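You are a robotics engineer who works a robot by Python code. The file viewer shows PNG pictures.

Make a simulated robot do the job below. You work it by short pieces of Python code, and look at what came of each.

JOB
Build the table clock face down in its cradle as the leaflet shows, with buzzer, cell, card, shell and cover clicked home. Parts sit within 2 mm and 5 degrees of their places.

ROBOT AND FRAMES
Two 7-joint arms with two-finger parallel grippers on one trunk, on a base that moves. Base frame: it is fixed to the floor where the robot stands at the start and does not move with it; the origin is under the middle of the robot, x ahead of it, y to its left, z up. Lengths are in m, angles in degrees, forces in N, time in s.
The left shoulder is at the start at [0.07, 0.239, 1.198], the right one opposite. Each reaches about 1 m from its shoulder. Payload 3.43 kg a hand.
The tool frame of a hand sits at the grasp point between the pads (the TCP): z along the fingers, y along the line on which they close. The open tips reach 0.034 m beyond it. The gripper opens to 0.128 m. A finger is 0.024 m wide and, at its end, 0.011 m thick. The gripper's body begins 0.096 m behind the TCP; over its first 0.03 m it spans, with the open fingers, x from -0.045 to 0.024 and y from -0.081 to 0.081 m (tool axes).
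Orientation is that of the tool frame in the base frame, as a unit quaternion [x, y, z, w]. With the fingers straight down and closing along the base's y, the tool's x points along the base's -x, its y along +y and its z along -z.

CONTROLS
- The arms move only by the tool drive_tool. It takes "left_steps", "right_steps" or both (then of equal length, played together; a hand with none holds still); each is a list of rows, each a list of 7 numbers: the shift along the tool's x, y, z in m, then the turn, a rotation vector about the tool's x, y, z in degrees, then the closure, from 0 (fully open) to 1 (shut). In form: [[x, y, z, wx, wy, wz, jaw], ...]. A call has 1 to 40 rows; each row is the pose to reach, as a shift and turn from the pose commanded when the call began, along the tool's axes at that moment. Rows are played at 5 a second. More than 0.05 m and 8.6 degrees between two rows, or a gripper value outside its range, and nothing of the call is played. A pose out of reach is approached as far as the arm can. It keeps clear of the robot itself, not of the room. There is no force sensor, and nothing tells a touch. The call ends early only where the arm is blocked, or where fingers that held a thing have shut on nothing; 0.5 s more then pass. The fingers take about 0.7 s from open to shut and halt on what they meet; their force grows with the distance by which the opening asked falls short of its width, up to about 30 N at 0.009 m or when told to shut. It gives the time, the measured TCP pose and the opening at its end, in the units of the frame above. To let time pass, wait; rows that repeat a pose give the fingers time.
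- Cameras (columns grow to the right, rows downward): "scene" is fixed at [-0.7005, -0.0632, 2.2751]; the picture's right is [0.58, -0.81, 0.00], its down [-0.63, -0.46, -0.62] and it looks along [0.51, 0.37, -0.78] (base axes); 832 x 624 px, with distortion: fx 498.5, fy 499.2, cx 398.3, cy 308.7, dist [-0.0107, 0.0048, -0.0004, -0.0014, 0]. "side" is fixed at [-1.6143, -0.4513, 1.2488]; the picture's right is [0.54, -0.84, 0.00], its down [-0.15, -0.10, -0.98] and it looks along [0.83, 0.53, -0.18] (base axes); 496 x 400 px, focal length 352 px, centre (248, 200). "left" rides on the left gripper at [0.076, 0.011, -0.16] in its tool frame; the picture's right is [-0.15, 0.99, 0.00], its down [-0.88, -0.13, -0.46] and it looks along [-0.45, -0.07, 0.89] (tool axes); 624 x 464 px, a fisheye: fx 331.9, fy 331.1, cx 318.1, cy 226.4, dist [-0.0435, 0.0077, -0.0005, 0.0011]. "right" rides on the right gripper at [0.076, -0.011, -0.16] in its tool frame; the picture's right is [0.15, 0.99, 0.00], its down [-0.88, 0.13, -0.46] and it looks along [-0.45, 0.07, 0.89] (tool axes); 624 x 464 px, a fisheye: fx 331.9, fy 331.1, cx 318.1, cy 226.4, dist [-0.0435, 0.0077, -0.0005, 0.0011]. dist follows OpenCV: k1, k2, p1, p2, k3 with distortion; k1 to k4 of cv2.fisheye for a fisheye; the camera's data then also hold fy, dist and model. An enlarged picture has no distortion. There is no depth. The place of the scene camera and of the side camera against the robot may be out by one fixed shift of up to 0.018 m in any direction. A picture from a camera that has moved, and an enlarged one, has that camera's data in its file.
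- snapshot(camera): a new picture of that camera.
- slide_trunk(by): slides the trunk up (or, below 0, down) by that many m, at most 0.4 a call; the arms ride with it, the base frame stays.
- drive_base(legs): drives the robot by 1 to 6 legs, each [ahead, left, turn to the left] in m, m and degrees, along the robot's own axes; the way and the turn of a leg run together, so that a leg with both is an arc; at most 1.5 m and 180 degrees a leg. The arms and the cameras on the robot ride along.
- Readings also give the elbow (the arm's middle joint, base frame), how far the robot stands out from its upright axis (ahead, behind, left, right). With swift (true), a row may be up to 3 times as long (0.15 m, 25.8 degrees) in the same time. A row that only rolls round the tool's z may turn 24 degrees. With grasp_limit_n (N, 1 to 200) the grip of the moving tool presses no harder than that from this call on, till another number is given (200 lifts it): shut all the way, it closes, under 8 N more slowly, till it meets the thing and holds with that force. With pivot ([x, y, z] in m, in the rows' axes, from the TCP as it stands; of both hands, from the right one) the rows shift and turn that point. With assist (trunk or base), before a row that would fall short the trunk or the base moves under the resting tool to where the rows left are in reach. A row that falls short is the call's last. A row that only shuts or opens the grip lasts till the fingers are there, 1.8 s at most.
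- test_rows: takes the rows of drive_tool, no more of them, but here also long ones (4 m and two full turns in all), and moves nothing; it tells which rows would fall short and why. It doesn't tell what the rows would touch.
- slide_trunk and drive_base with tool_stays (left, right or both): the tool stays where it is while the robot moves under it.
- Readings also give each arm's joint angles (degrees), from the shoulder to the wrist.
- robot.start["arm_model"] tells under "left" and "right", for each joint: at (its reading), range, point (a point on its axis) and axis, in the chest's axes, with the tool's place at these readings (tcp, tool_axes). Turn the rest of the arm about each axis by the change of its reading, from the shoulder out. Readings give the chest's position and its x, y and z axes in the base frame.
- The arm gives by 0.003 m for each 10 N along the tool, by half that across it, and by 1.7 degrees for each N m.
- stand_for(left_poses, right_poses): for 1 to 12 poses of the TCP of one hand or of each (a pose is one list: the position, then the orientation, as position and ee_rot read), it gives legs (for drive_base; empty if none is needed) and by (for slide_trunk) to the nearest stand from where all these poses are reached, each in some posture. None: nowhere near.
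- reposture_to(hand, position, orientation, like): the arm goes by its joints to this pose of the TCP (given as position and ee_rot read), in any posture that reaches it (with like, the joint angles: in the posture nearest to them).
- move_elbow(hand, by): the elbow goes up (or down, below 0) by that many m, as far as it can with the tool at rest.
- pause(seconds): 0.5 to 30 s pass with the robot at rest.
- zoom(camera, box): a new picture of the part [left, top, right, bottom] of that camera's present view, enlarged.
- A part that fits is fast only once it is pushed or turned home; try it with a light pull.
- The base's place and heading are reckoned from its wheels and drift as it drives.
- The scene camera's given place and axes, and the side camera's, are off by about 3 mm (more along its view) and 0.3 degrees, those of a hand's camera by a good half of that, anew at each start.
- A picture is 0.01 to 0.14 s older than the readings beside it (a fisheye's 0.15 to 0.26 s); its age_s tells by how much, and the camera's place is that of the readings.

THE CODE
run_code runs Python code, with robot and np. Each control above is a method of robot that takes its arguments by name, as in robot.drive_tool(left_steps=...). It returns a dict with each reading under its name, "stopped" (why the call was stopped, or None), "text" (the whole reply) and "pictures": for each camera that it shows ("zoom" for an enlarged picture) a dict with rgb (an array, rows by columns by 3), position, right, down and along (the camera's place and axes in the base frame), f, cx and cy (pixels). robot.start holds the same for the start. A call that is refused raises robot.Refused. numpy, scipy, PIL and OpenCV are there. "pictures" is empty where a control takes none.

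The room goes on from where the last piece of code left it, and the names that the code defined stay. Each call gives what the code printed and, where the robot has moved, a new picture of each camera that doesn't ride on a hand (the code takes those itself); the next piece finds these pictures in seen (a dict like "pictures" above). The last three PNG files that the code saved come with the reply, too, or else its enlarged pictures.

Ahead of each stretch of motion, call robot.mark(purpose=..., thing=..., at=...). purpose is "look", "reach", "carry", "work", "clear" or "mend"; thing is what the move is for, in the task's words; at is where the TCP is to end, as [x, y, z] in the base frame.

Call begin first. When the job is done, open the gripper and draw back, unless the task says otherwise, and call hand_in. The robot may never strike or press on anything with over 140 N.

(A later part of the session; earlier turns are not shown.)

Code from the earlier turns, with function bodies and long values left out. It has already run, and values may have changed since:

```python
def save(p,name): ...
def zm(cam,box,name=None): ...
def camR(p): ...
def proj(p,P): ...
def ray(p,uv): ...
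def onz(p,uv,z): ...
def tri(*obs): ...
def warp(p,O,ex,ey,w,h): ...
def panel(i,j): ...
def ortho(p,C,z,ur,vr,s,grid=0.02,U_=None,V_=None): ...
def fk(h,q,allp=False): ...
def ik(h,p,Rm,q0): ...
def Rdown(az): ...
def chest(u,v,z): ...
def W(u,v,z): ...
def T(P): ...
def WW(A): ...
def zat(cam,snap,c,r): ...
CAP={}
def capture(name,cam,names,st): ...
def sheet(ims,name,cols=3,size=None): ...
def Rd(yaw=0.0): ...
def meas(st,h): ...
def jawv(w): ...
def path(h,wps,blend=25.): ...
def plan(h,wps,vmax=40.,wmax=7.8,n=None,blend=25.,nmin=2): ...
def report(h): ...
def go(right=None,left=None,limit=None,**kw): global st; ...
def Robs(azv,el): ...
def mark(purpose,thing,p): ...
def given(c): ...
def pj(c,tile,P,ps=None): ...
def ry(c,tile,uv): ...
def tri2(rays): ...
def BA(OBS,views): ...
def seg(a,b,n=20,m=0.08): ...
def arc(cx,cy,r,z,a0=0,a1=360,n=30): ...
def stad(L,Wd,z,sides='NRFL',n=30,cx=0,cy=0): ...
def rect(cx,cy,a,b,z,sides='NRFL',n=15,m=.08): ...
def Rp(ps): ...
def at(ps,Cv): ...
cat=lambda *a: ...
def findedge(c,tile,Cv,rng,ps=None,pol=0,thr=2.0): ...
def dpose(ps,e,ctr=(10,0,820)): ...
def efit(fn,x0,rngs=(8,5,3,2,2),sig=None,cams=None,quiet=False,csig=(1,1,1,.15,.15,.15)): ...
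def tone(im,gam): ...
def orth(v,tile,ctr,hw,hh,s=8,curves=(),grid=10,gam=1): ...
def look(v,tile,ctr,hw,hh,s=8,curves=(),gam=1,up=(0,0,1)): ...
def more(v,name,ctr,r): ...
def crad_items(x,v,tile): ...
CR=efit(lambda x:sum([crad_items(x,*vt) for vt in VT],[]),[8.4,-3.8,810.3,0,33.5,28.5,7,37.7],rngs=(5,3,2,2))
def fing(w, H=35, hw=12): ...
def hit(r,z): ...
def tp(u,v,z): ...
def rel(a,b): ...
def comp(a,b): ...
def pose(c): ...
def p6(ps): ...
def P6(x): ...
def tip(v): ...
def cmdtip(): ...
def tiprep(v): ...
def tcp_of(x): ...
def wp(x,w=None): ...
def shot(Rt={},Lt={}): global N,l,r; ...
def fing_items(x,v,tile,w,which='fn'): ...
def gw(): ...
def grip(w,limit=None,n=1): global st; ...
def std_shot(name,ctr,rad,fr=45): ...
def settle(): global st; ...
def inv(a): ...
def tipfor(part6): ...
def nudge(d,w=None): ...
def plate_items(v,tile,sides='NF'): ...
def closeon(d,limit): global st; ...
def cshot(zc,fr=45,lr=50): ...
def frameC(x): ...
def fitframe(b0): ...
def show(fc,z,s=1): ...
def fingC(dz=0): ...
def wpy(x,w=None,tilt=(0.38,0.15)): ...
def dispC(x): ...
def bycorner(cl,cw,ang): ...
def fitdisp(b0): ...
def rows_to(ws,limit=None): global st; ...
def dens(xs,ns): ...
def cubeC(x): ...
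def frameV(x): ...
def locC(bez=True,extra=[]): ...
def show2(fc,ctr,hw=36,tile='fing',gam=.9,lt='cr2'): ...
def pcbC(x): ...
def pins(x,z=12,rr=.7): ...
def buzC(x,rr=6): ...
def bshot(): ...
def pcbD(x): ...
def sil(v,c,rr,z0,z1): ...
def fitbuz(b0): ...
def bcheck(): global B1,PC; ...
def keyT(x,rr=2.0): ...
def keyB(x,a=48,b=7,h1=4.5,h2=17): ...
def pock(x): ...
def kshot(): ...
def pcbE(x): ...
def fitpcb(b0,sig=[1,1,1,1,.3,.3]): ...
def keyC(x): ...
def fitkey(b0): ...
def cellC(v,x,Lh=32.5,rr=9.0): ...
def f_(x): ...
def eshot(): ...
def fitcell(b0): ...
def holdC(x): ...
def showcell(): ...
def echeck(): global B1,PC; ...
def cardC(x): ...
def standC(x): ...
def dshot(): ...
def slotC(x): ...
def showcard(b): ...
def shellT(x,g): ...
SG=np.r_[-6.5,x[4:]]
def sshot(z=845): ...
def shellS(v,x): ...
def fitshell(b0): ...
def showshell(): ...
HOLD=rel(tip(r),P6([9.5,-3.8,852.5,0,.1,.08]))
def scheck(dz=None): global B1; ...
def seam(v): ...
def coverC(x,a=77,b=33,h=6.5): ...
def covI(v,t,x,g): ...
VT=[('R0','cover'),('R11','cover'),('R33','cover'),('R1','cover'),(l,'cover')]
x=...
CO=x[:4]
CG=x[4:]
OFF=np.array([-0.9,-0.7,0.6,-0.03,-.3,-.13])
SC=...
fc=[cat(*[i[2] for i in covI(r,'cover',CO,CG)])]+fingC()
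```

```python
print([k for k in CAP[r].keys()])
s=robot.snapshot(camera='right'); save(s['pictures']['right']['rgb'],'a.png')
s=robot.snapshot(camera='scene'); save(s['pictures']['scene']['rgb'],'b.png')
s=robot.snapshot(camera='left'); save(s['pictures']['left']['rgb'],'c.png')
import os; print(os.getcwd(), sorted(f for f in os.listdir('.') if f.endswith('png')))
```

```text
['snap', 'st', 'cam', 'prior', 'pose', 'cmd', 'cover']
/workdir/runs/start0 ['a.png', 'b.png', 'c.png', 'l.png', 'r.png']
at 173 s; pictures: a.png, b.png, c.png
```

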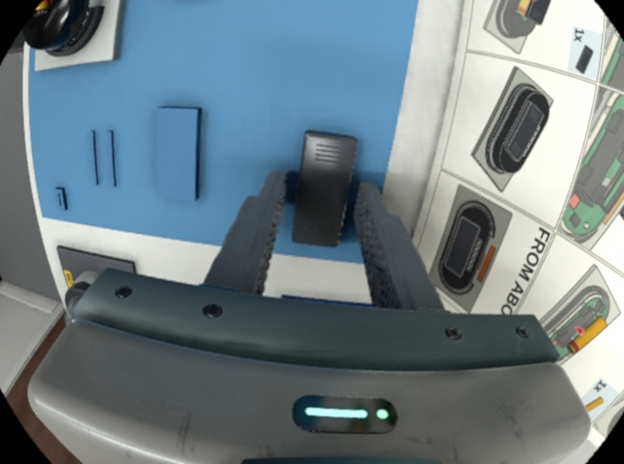

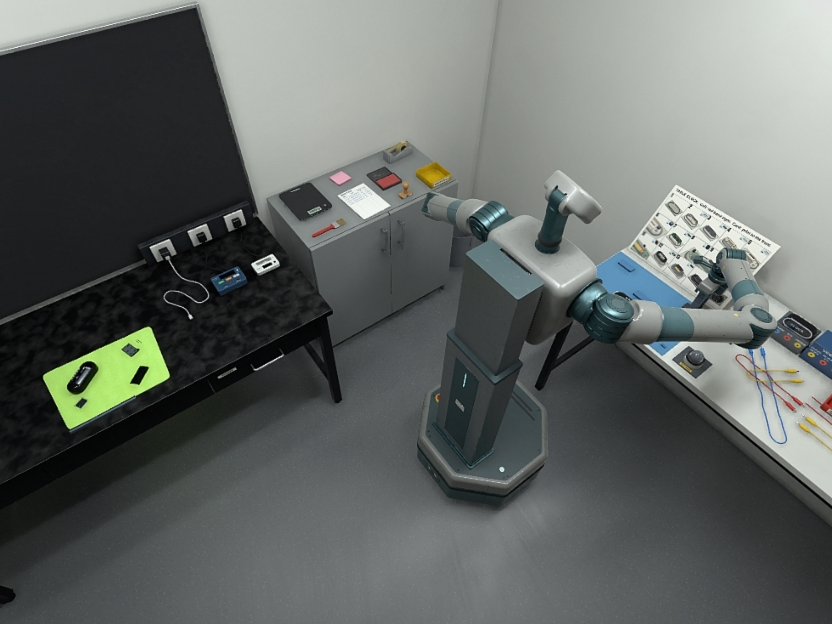

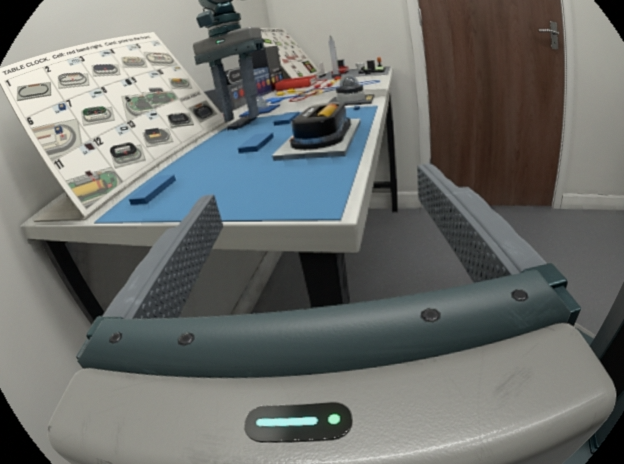

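```python
a=robot.zoom(camera='right',box=[420,20,624,200])['pictures']['zoom']['rgb']
b=robot.zoom(camera='right',box=[410,170,570,330])['pictures']['zoom']['rgb']
c_=robot.zoom(camera='right',box=[250,120,400,260])['pictures']['zoom']['rgb']
save(np.rot90(a,1).copy(),'a.png'); save(np.rot90(b,1).copy(),'b.png'); save(np.rot90(c_,1).copy(),'c.png')
```

```text
at 173 s; pictures: a.png, b.png, c.png
```

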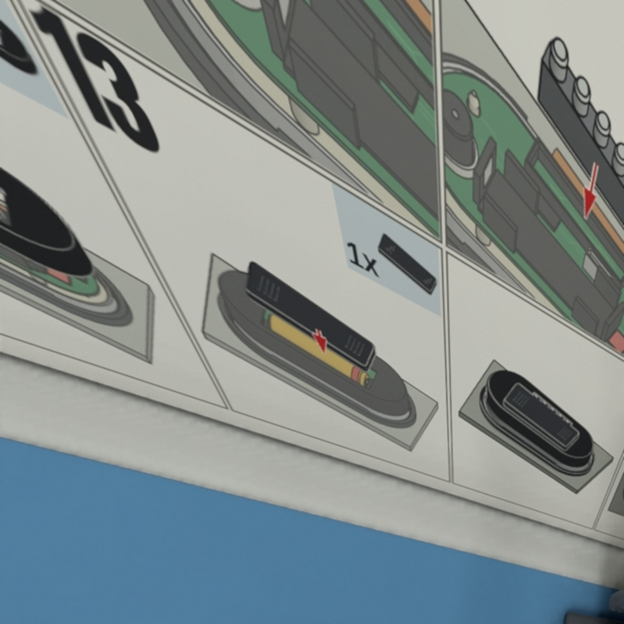

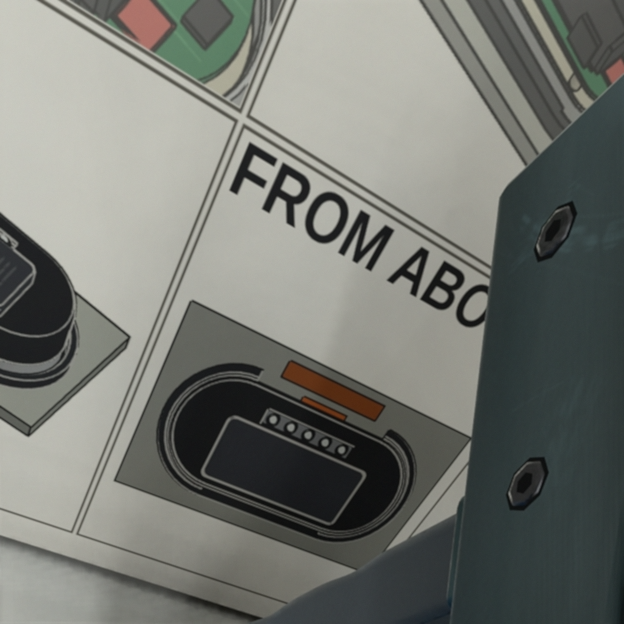

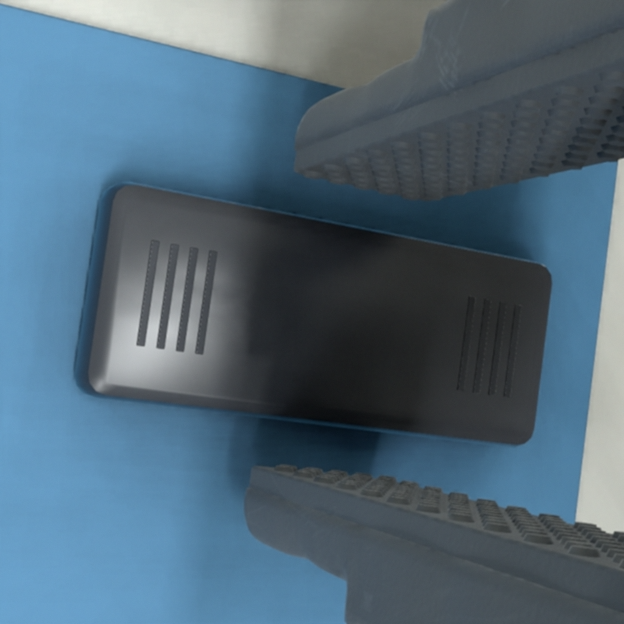

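```python
OFF=p6(tip(r))-p6(cmdtip())
g=np.array([CO[0],CO[1],806.9,CO[3],0,0])
mark('reach','cover',tp(*g[:3]))
go(right=[wp(g,42)])
closeon([0,0,0],200)
settle()
shot({'cover':((CO[0],CO[1],810),55)},{'cover':((CO[0],CO[1],812),35)})
print(gw())
sheet([CAP[r]['cover']['rgb'],CAP[l]['cover']['rgb']],'c.png',2)
```

```text
right cmd [166.74 195.78 839.35] meas-cmd [-0.6 -0.9  1.5] [-0.07  0.01  0.02] w 0.0416 q [80.3, 37.4, -91.3, 78.1, -96.2, 81.0, -48.9]
t 173.8 rows 2
grip 0.032 None 174.4
32.0
at 175 s; pictures: scene, side, c.png
```

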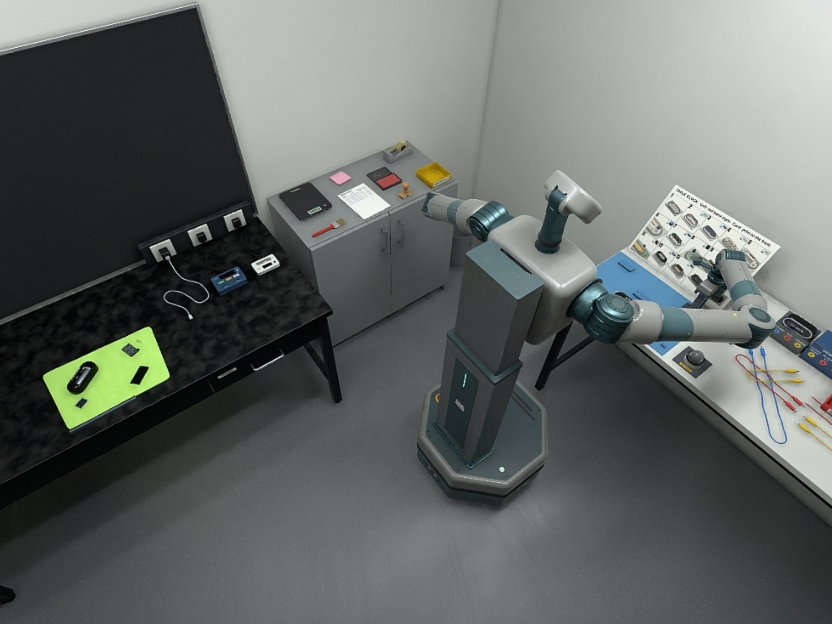

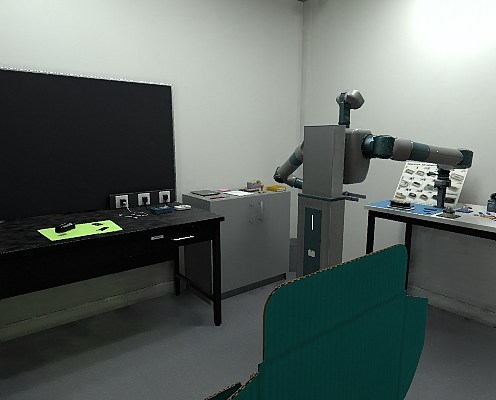

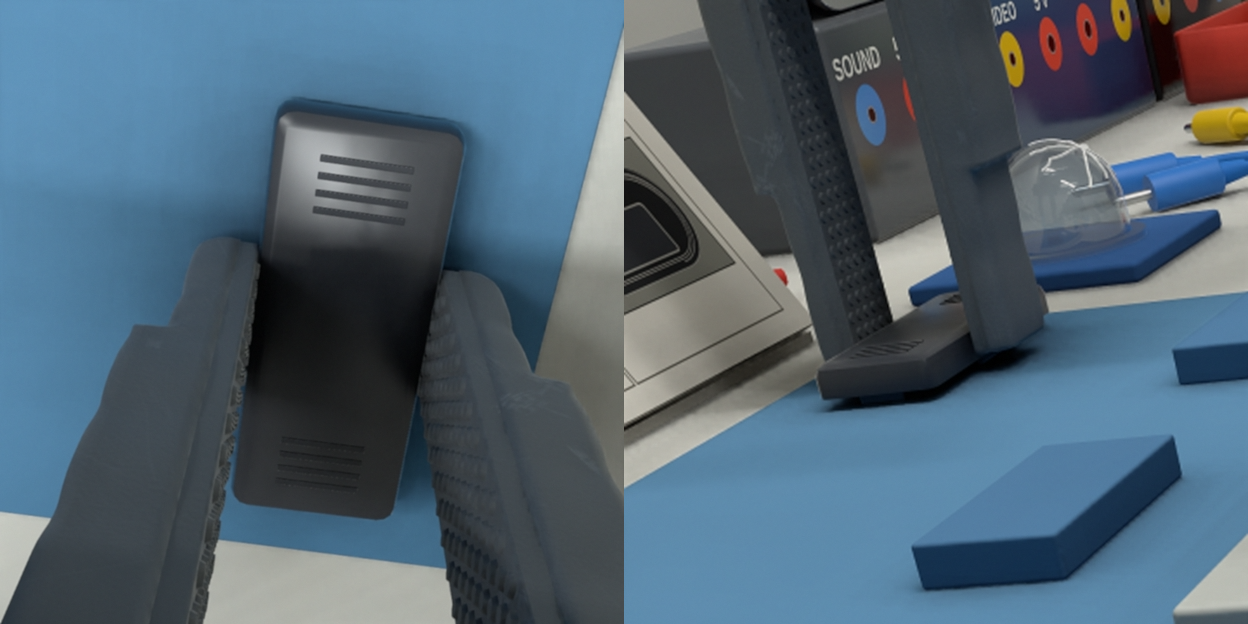

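```python
cx=efit(lambda x:covI(r,'cover',x,CG),np.r_[CO[:4],0,0],rngs=(8,5,3,2),sig=[2,2,.3,1,.2,.2])
HOLD=rel(tip(r),P6(cx)); print(p6(HOLD))
OFF=np.array([-1.4,-0.55,0.9,0.12,-0.4,-0.1])
tgt=np.array([8.9,-10.55,849.8,-0.1,0,0])
h=tipfor(tgt+[0,0,11,0,0,0])
mark('carry','cover',tp(*tipfor(tgt)[:3]))
go(right=[nudge([0,0,25]),wp([140,160,866,0,0,0]),wp(h+[8,10,10,0,0,0]),wp(h)])
settle()
sshot(855)
sheet([CAP[r]['cradle']['rgb'],CAP[r]['fing']['rgb'],CAP[l]['cr2']['rgb'],CAP[l]['near']['rgb']],'c.png',2)
```

```text
fit [166.33 194.9  812.26   0.2   -0.     0.01] | R59:19/45:+0.30 R59:15/15:-0.05
[ 0.6525  0.3707  5.3584  0.3575 -0.0042  0.0078]
right cmd [  9.7  -10.6  887.54] meas-cmd [-0.9 -1.6  2.2] [-0.24 -0.07  0.2 ] w 0.032 q [81.8, 34.7, -91.6, 121.0, -99.4, 88.0, -3.1]
t 177.7 rows 11
fit [] | R60:41/60:+0.21 R60:25/69:+0.00 R60:9/10:+0.40 R60:25/60:-0.25
 cam R60 [ 0.25  0.03  0.26  0.01 -0.07  0.13]
 cam L60 [-0.01  0.04 -0.02  0.    0.    0.  ]
R60 tip [  8.69 -10.69 855.79  -0.33   0.01  -0.07]  vis-cmd [-0.95 -0.33  1.25  0.25 -0.39 -0.17]  given-cmd [-1.2  -0.7   1.77  0.23 -0.37 -0.11]
at 178 s; pictures: scene, side, c.png
```

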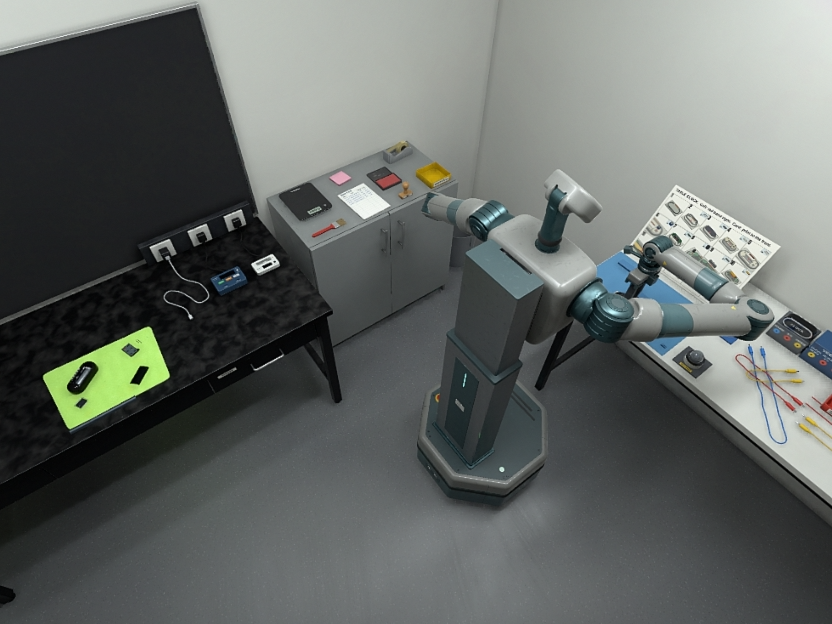

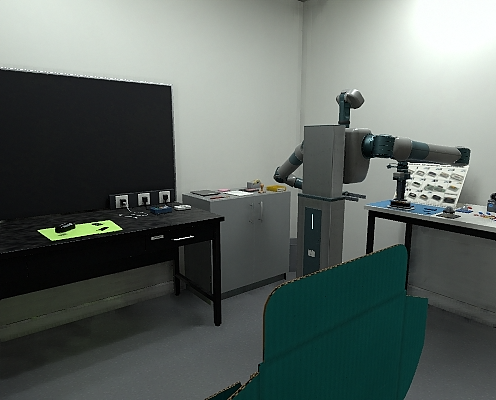

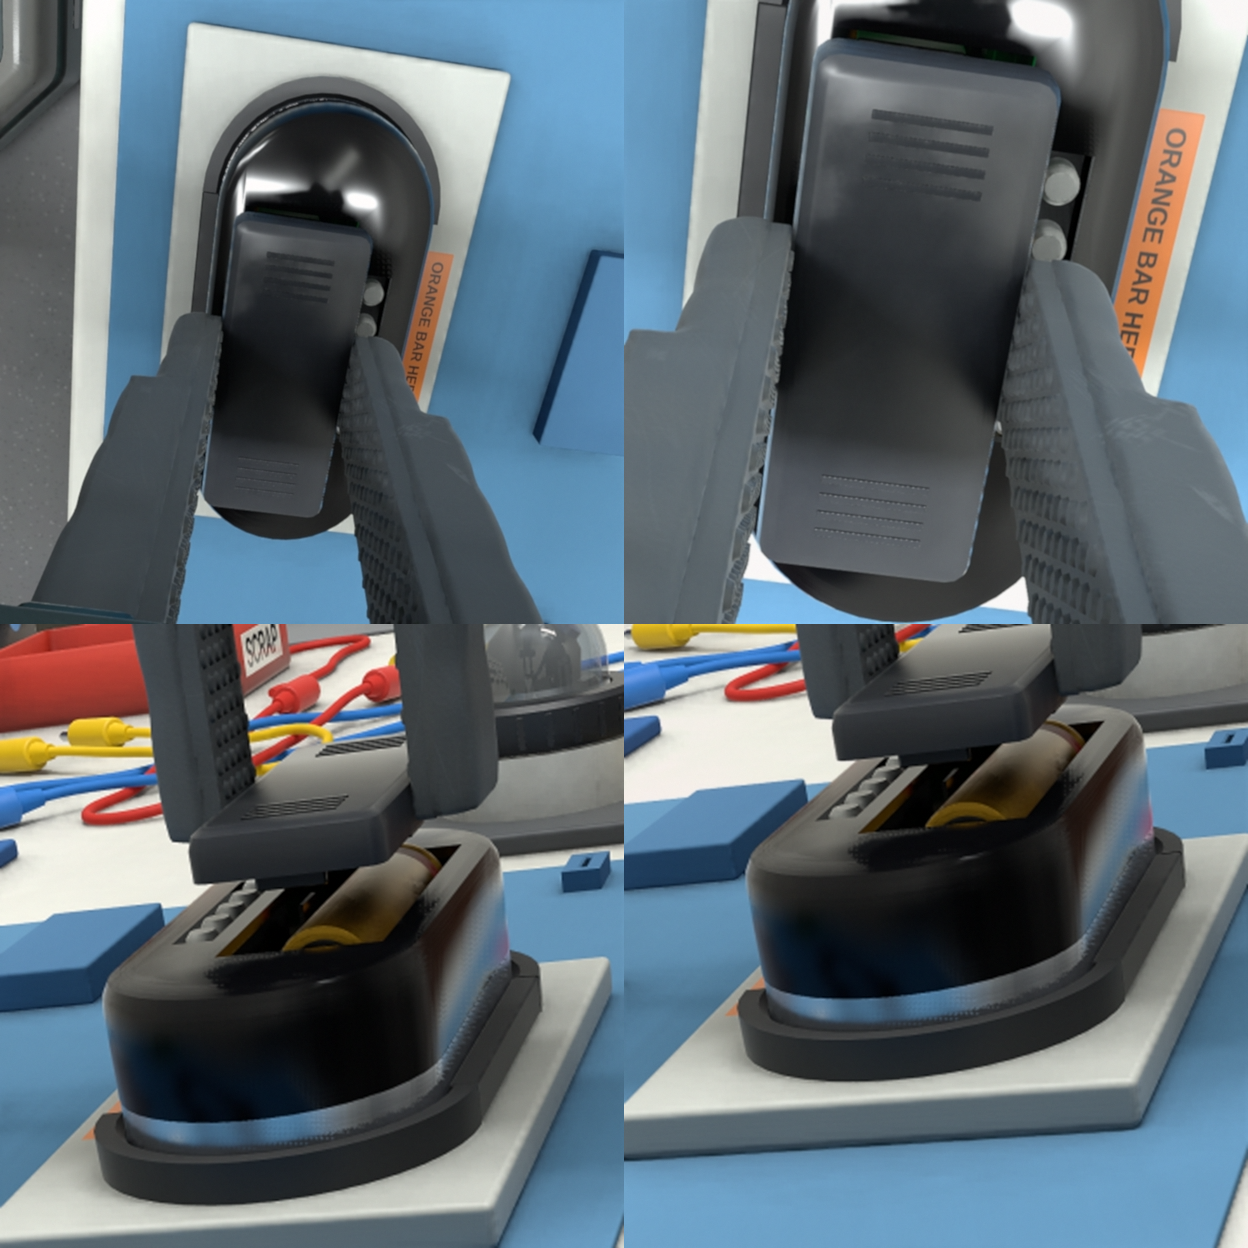

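```python
more(l,'cov',(-15,-10,850),30)
more(r,'cov',(9,-10,855),50)
c0=p6(comp(tip(r),HOLD)); print('pred',c0)
c1=efit(lambda x:covI(r,'cov',x,CG)+covI(l,'cov',x,CG),c0,rngs=(8,5,3,2),sig=[1,1,1,1,.5,.5])
print(SG, SC)
s0=np.r_[SC,np.zeros(6-len(SC))]
ims=[look(l,'cov',(-15,-10,850),28,16,26,curves=[it[2] for it in covI(l,'cov',c1,CG)]+[shellT(s0,SG)],gam=.6), look(l,'cov',(-15,-10,850),28,16,26,gam=.5)]
save(ims[0],'a.png'); save(ims[1],'b.png')
save(orth(r,'cov',(9,-10,c1[2]),50,28,14,curves=[it[2] for it in covI(r,'cov',c1,CG)]+[shellT(s0,SG)],gam=.6),'c.png')
```

```text
pred [  9.3404 -10.3247 861.149    0.028    0.0068  -0.0666]
fit [  9.45 -10.74 862.14  -0.06   0.22  -0.53] | R60:30/45:+0.58 R60:15/15:+0.41 L60:43/60:-0.25
[-6.5    73.2252 28.988  15.2673 47.3846  7.0328] [  8.9243  -4.0408 842.5315  -0.1593  -0.0171  -0.0633]
at 178 s; pictures: a.png, b.png, c.png
```

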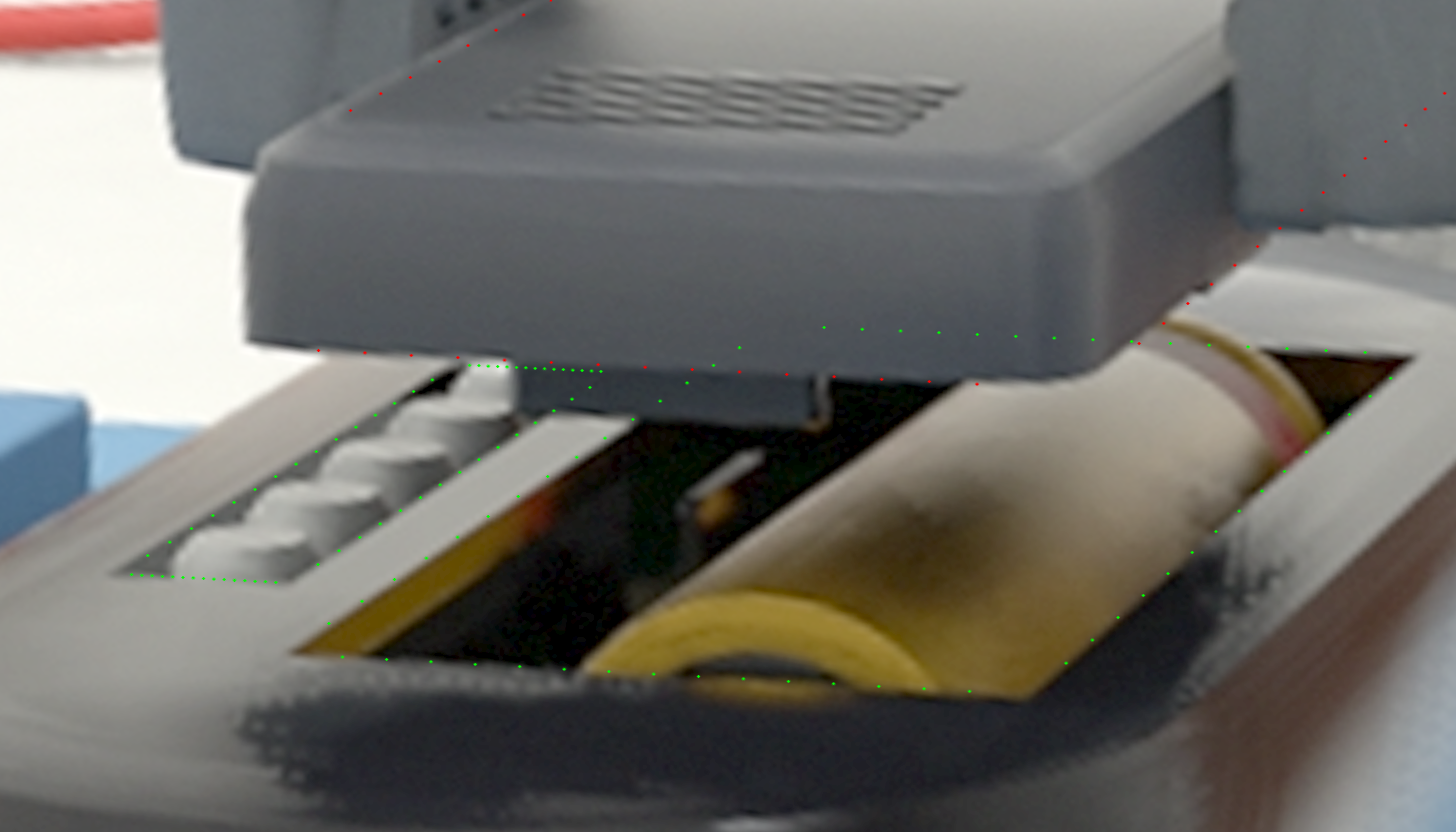

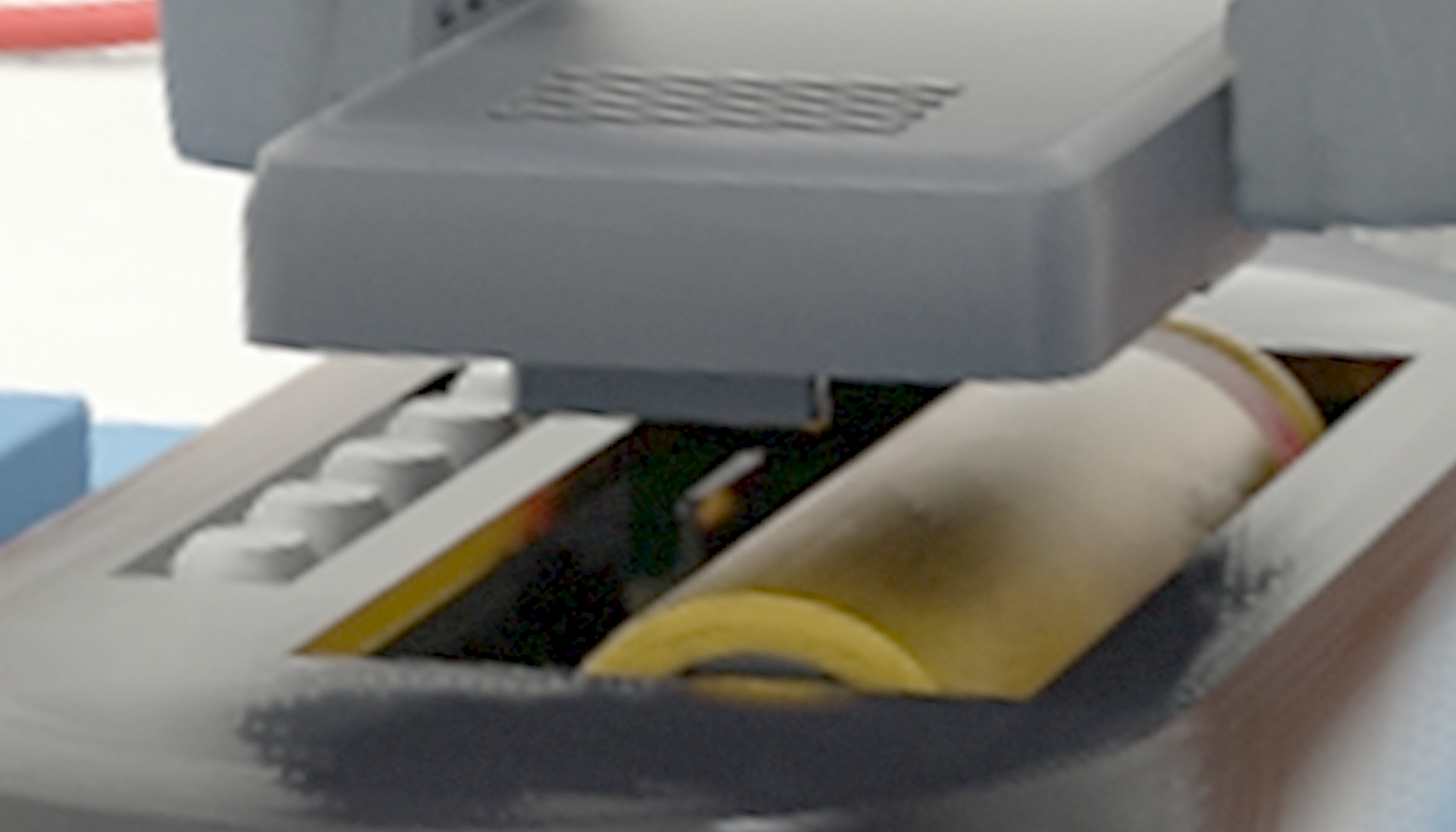

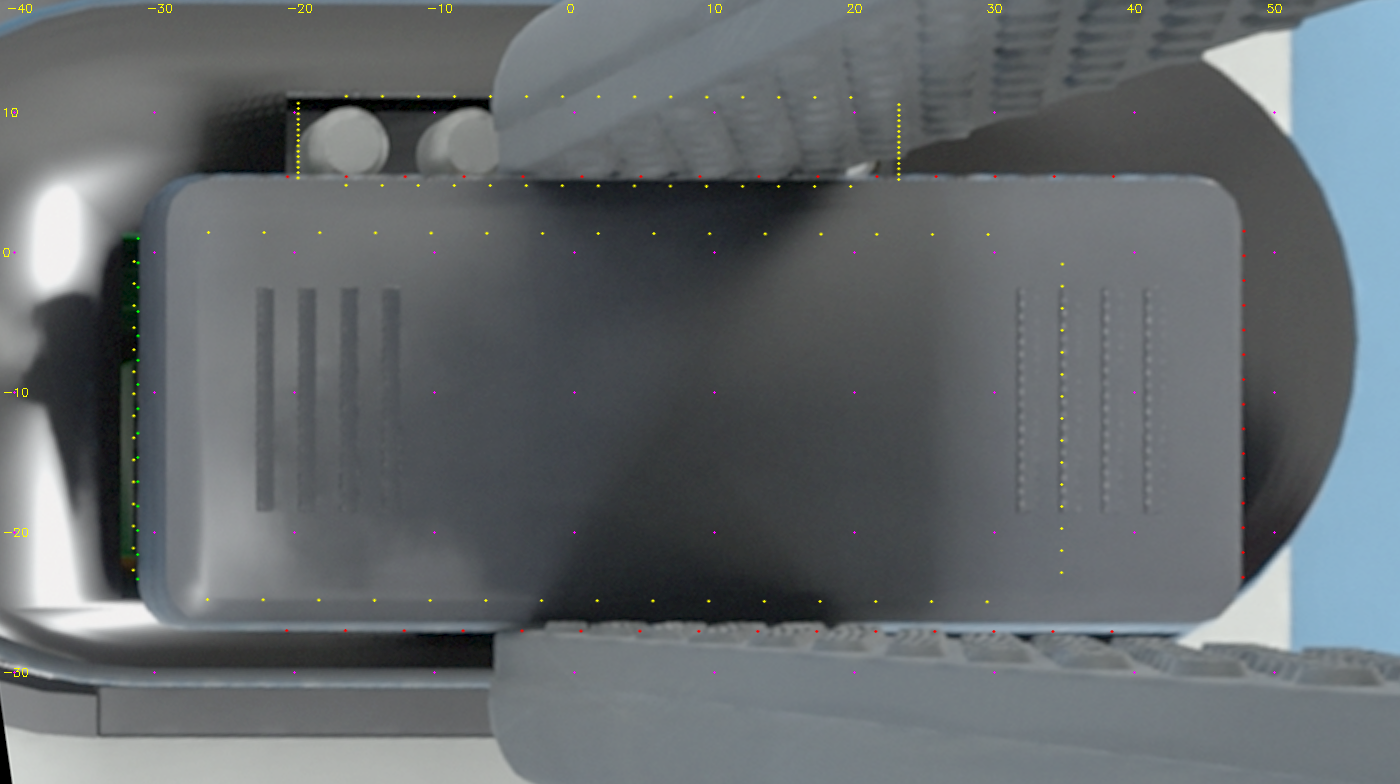

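```python
more(r,'lend',(-28,-8,846),22)
print([ (k,[t for t in CAP[k] if t not in('snap','st','cam','prior','pose','cmd','lk')]) for k in ['R55','R56','R57','L56','L57']])
ims=[orth(r,'cradle',(9,-4,842.55),72,48,10,curves=[shellT(s0,SG)]+[it[2] for it in crad_items(CR,r,'cradle')[:3]+plate_items(r,'cradle','NRFL')],gam=.5)]
save(ims[0],'a.png')
save(orth(r,'lend',(-25,-5,842.55),22,24,24,curves=[shellT(s0,SG)],gam=.4),'b.png')
v='R57'; t=[t for t in CAP[v] if t in('fing','cradle')]
if t: save(orth(v,t[0],(9,-4,842.55),72,48,10,curves=[shellT(s0,SG)]+[it[2] for it in crad_items(CR,v,'cradle')[:3]+plate_items(v,'cradle','NRFL')],gam=.5),'c.png')
```

```text
[('R55', ['cradle', 'fing']), ('R56', ['cradle', 'fing']), ('R57', ['cradle', 'fing']), ('L56', ['cr2', 'near']), ('L57', ['cr2', 'near', 'cover'])]
at 178 s; pictures: a.png, b.png, c.png
```

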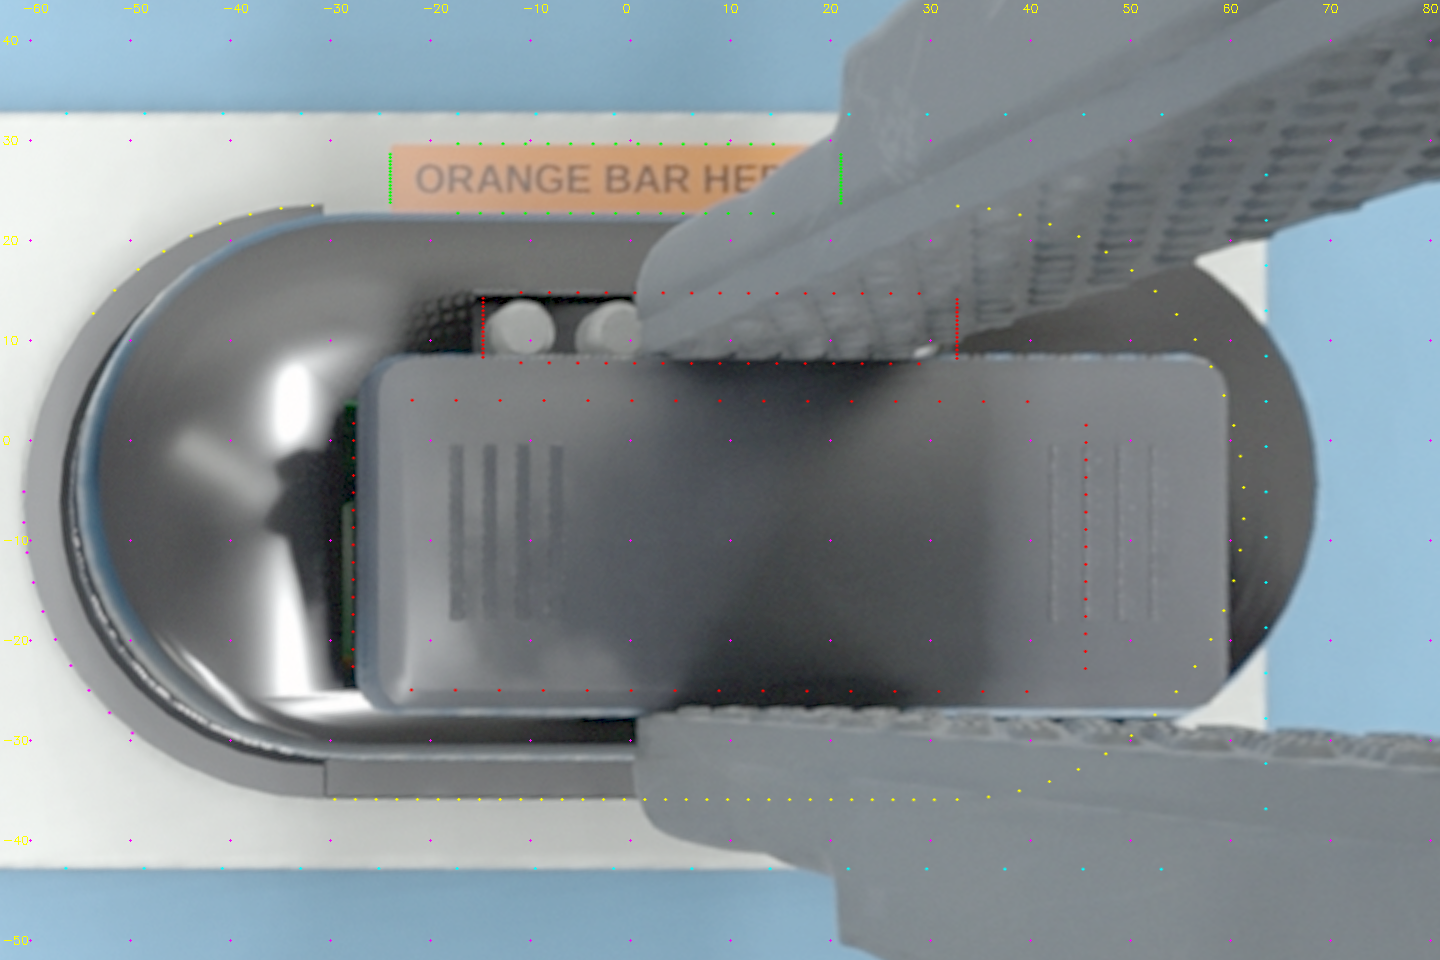

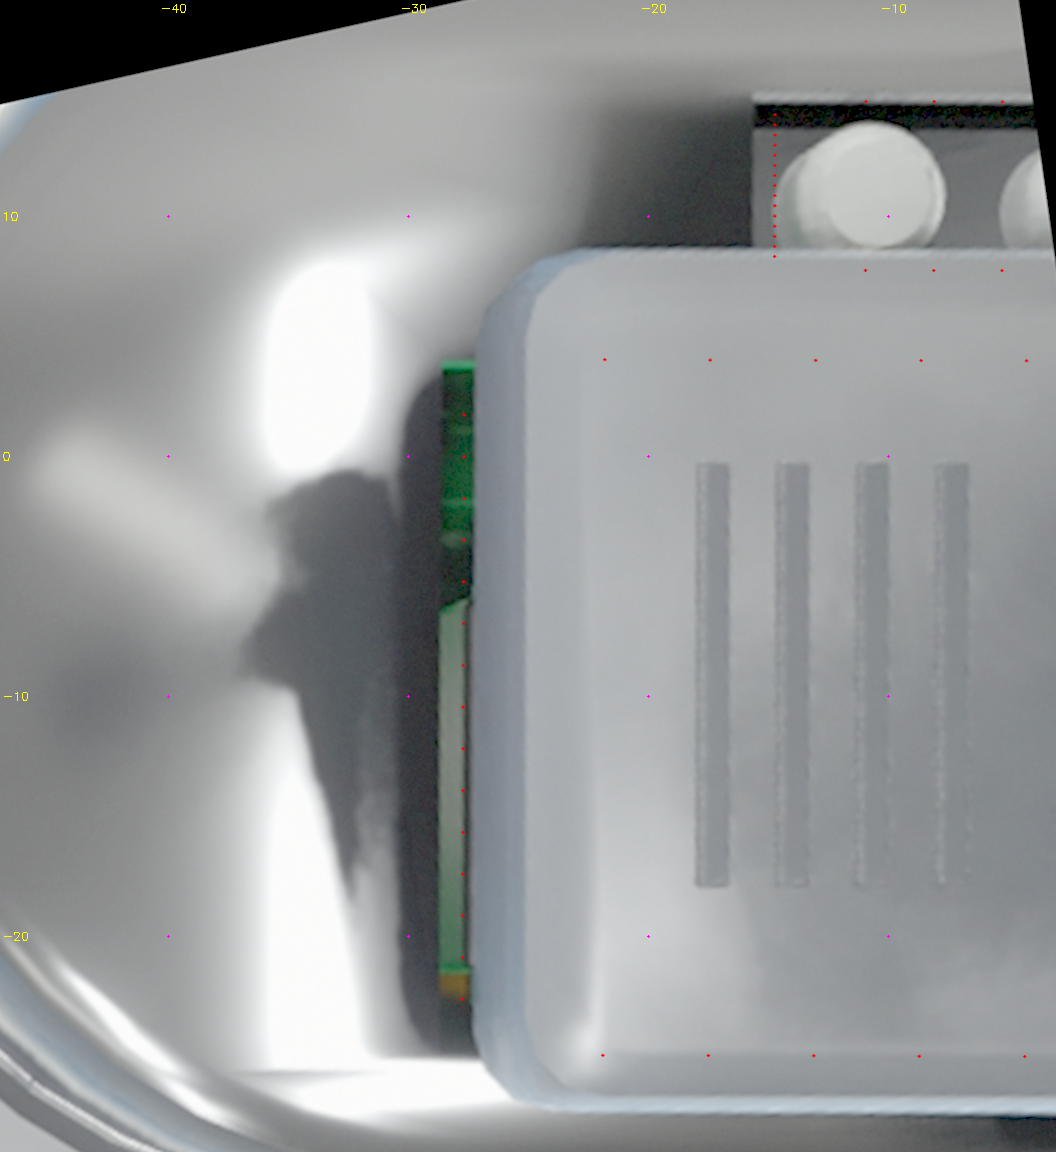

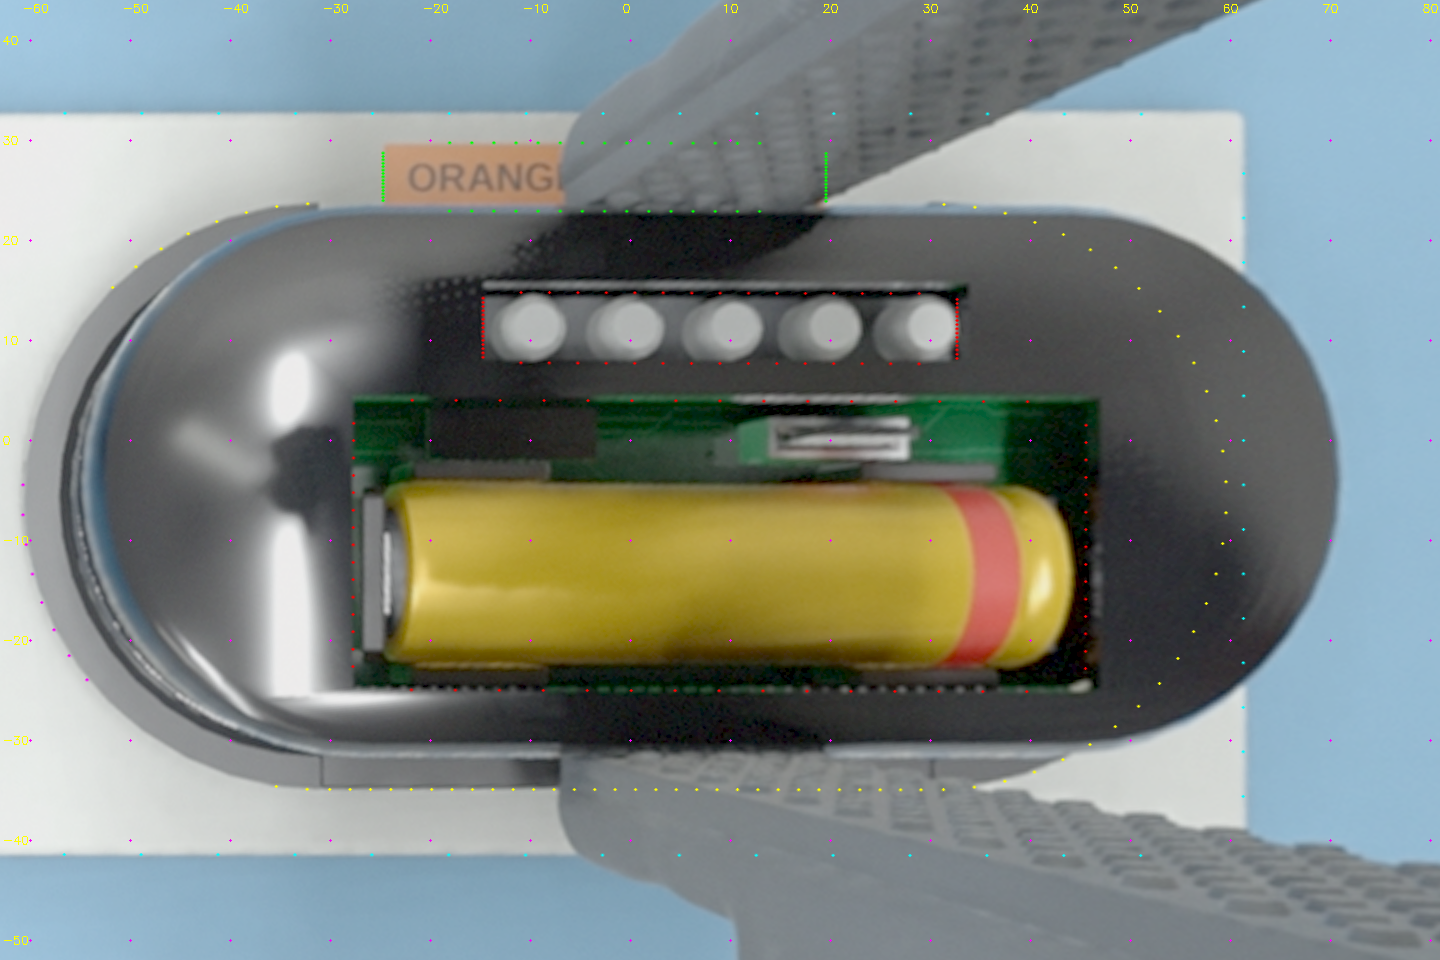

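```python
def winI(x,g):
    return [(l,'cov',cat(at(x,rect(0,g[0],g[1],g[2],0,'NL')),at(x,rect(0,g[3],g[4],g[5],0,'NLF')))),
            (l,'cov',at(x,cat(seg([-36,g[0]+g[2]/2,0],[5,g[0]+g[2]/2,0]),seg([g[1]/2,g[0]-14,0],[g[1]/2,g[0]-8,0])))),
            (r,'lend',cat(at(x,rect(0,g[0],g[1],g[2],0,'L')),at(x,rect(0,g[3],g[4],g[5],0,'L'))))]
SG2=np.array([-6.5,74.4,29.2,15.27,48.5,7.1])
y=efit(lambda x:winI(x[:6],x[6:]),np.r_[8.6,-4.1,842.55,-0.1,0,0,SG2],rngs=(6,4,3,2),sig=[1,1,.3,.5,.05,.05,.01,.3,.3,.3,.3,.3])
S2=y[:6]; SG2=y[6:]
def vert(x,g):
    a,b,h,c=g; return at(x,seg([-a/2+3,b/2,-h+.7],[-a/2+3,b/2,-2.5]))
y=efit(lambda x:covI(r,'cov',x[:6],x[6:])+covI(l,'cov',x[:6],x[6:]),np.r_[c1[:4],0,-0.07,CG],rngs=(5,3,2),sig=[1,1,1,1,.3,.1,.4,.3,.1,.3])
C2=y[:6]; CG2=y[6:]
save(look(l,'cov',(-15,-10,850),28,16,26,curves=[it[2] for it in covI(l,'cov',C2,CG2)]+[shellT(S2,SG2)]+[at(C2,rect(0,0,73.6,12,-9.5,'L',m=0)),at(C2,rect(0,0,14,28.4,-9.5,'N',m=0))],gam=.6),'a.png')
save(orth(r,'cov',(9,-10,C2[2]),50,28,14,curves=[it[2] for it in covI(r,'cov',C2,CG2)]+[shellT(S2,SG2)],gam=.6),'c.png')
```

```text
fit [  8.51  -4.21 842.58  -0.1    0.01   0.03  -6.5   74.35  28.89  15.44  48.37   7.39] | L60:69/75:-0.03 L60:40/40:-0.01 R60:23/30:-0.01
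fit [  9.56 -10.67 861.99  -0.08   0.13  -0.15  78.48  33.47   7.35   1.38] | R60:36/45:+0.03 R60:15/15:+0.05 L60:35/60:-0.27
at 178 s; pictures: a.png, c.png
```

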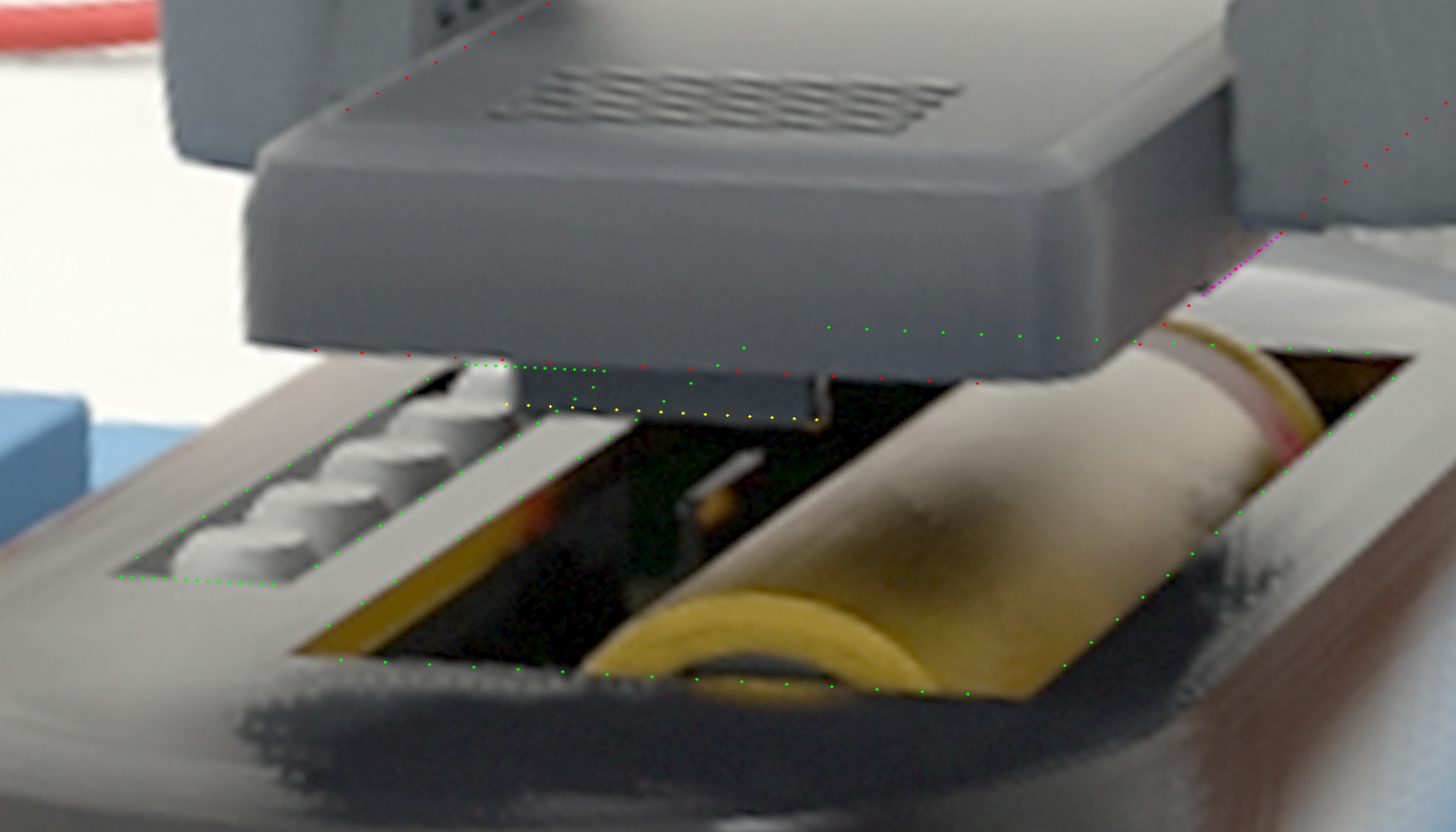

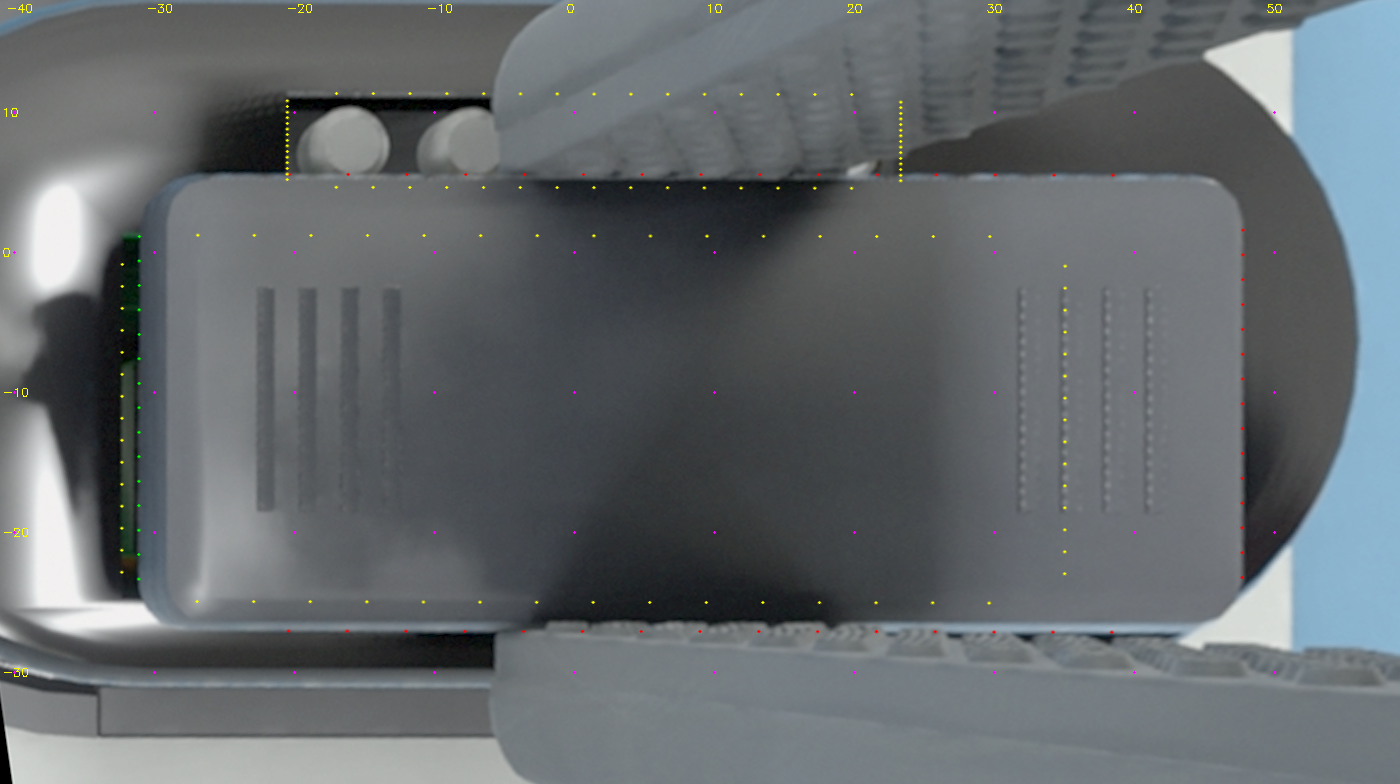

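```python
OFF=p6(tip(r))-p6(cmdtip()); HOLD=rel(tip(r),P6(C2)); print(p6(HOLD))
tgt=np.array([8.52,-10.70,849.9,-0.1,0,0])
rows_to(dens([tipfor(tgt+[0,0,6,0,0,0]),tipfor(tgt+[0,0,3.2,0,0,0])],[1,1]))
settle()
def cshot():
    global C3,S3
    sshot(850); more(l,'cov',(-15,-10,846),30); more(r,'cov',(9,-10,850),50); more(r,'lend',(-28,-8,846),22)
    c0=p6(comp(tip(r),HOLD)); print('pred',c0.round(2))
    C3=efit(lambda x:covI(r,'cov',x,CG2)+covI(l,'cov',x,CG2),c0,rngs=(8,5,3,2),sig=[1,1,1,1,.4,.3])
    save(look(l,'cov',(-15,-10,846),28,14,26,curves=[it[2] for it in covI(l,'cov',C3,CG2)]+[shellT(S2,SG2)],gam=.55),'a.png')
    save(orth(r,'cov',(9,-8,C3[2]),50,28,14,curves=[it[2] for it in covI(r,'cov',C3,CG2)]+[shellT(S2,SG2)],gam=.6),'c.png')
cshot()
```

```text
[ 0.8792  0.0237  6.1962  0.2522  0.1196 -0.0723]
right cmd [  8.72 -10.56 878.66] meas-cmd [-0.1 -0.   2.6] [-0.11 -0.21  0.32] w 0.032 q [81.0, 34.5, -92.0, 120.6, -100.4, 87.6, -3.1]
fit [] | R61:41/60:+0.55 R61:24/70:-0.00 R61:10/10:+0.46 R61:22/60:-0.14
 cam R61 [-0.34 -0.25  0.01 -0.02 -0.02  0.05]
 cam L61 [ 0. -0. -0. -0. -0.  0.]
R61 tip [  7.34 -10.97 846.93  -0.3   -0.14   0.06]  vis-cmd [-1.25 -0.57  1.28  0.3  -0.41 -0.18]  given-cmd [-1.28 -0.07  0.47  0.23 -0.22 -0.19]
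pred [  8.22 -10.94 853.13  -0.05  -0.02  -0.02]
fit [  8.23 -10.95 853.24  -0.08  -0.09  -0.38] | R61:25/45:+0.43 R61:15/15:+0.19 L61:38/60:-0.15
at 180 s; pictures: scene, side, a.png, c.png
```

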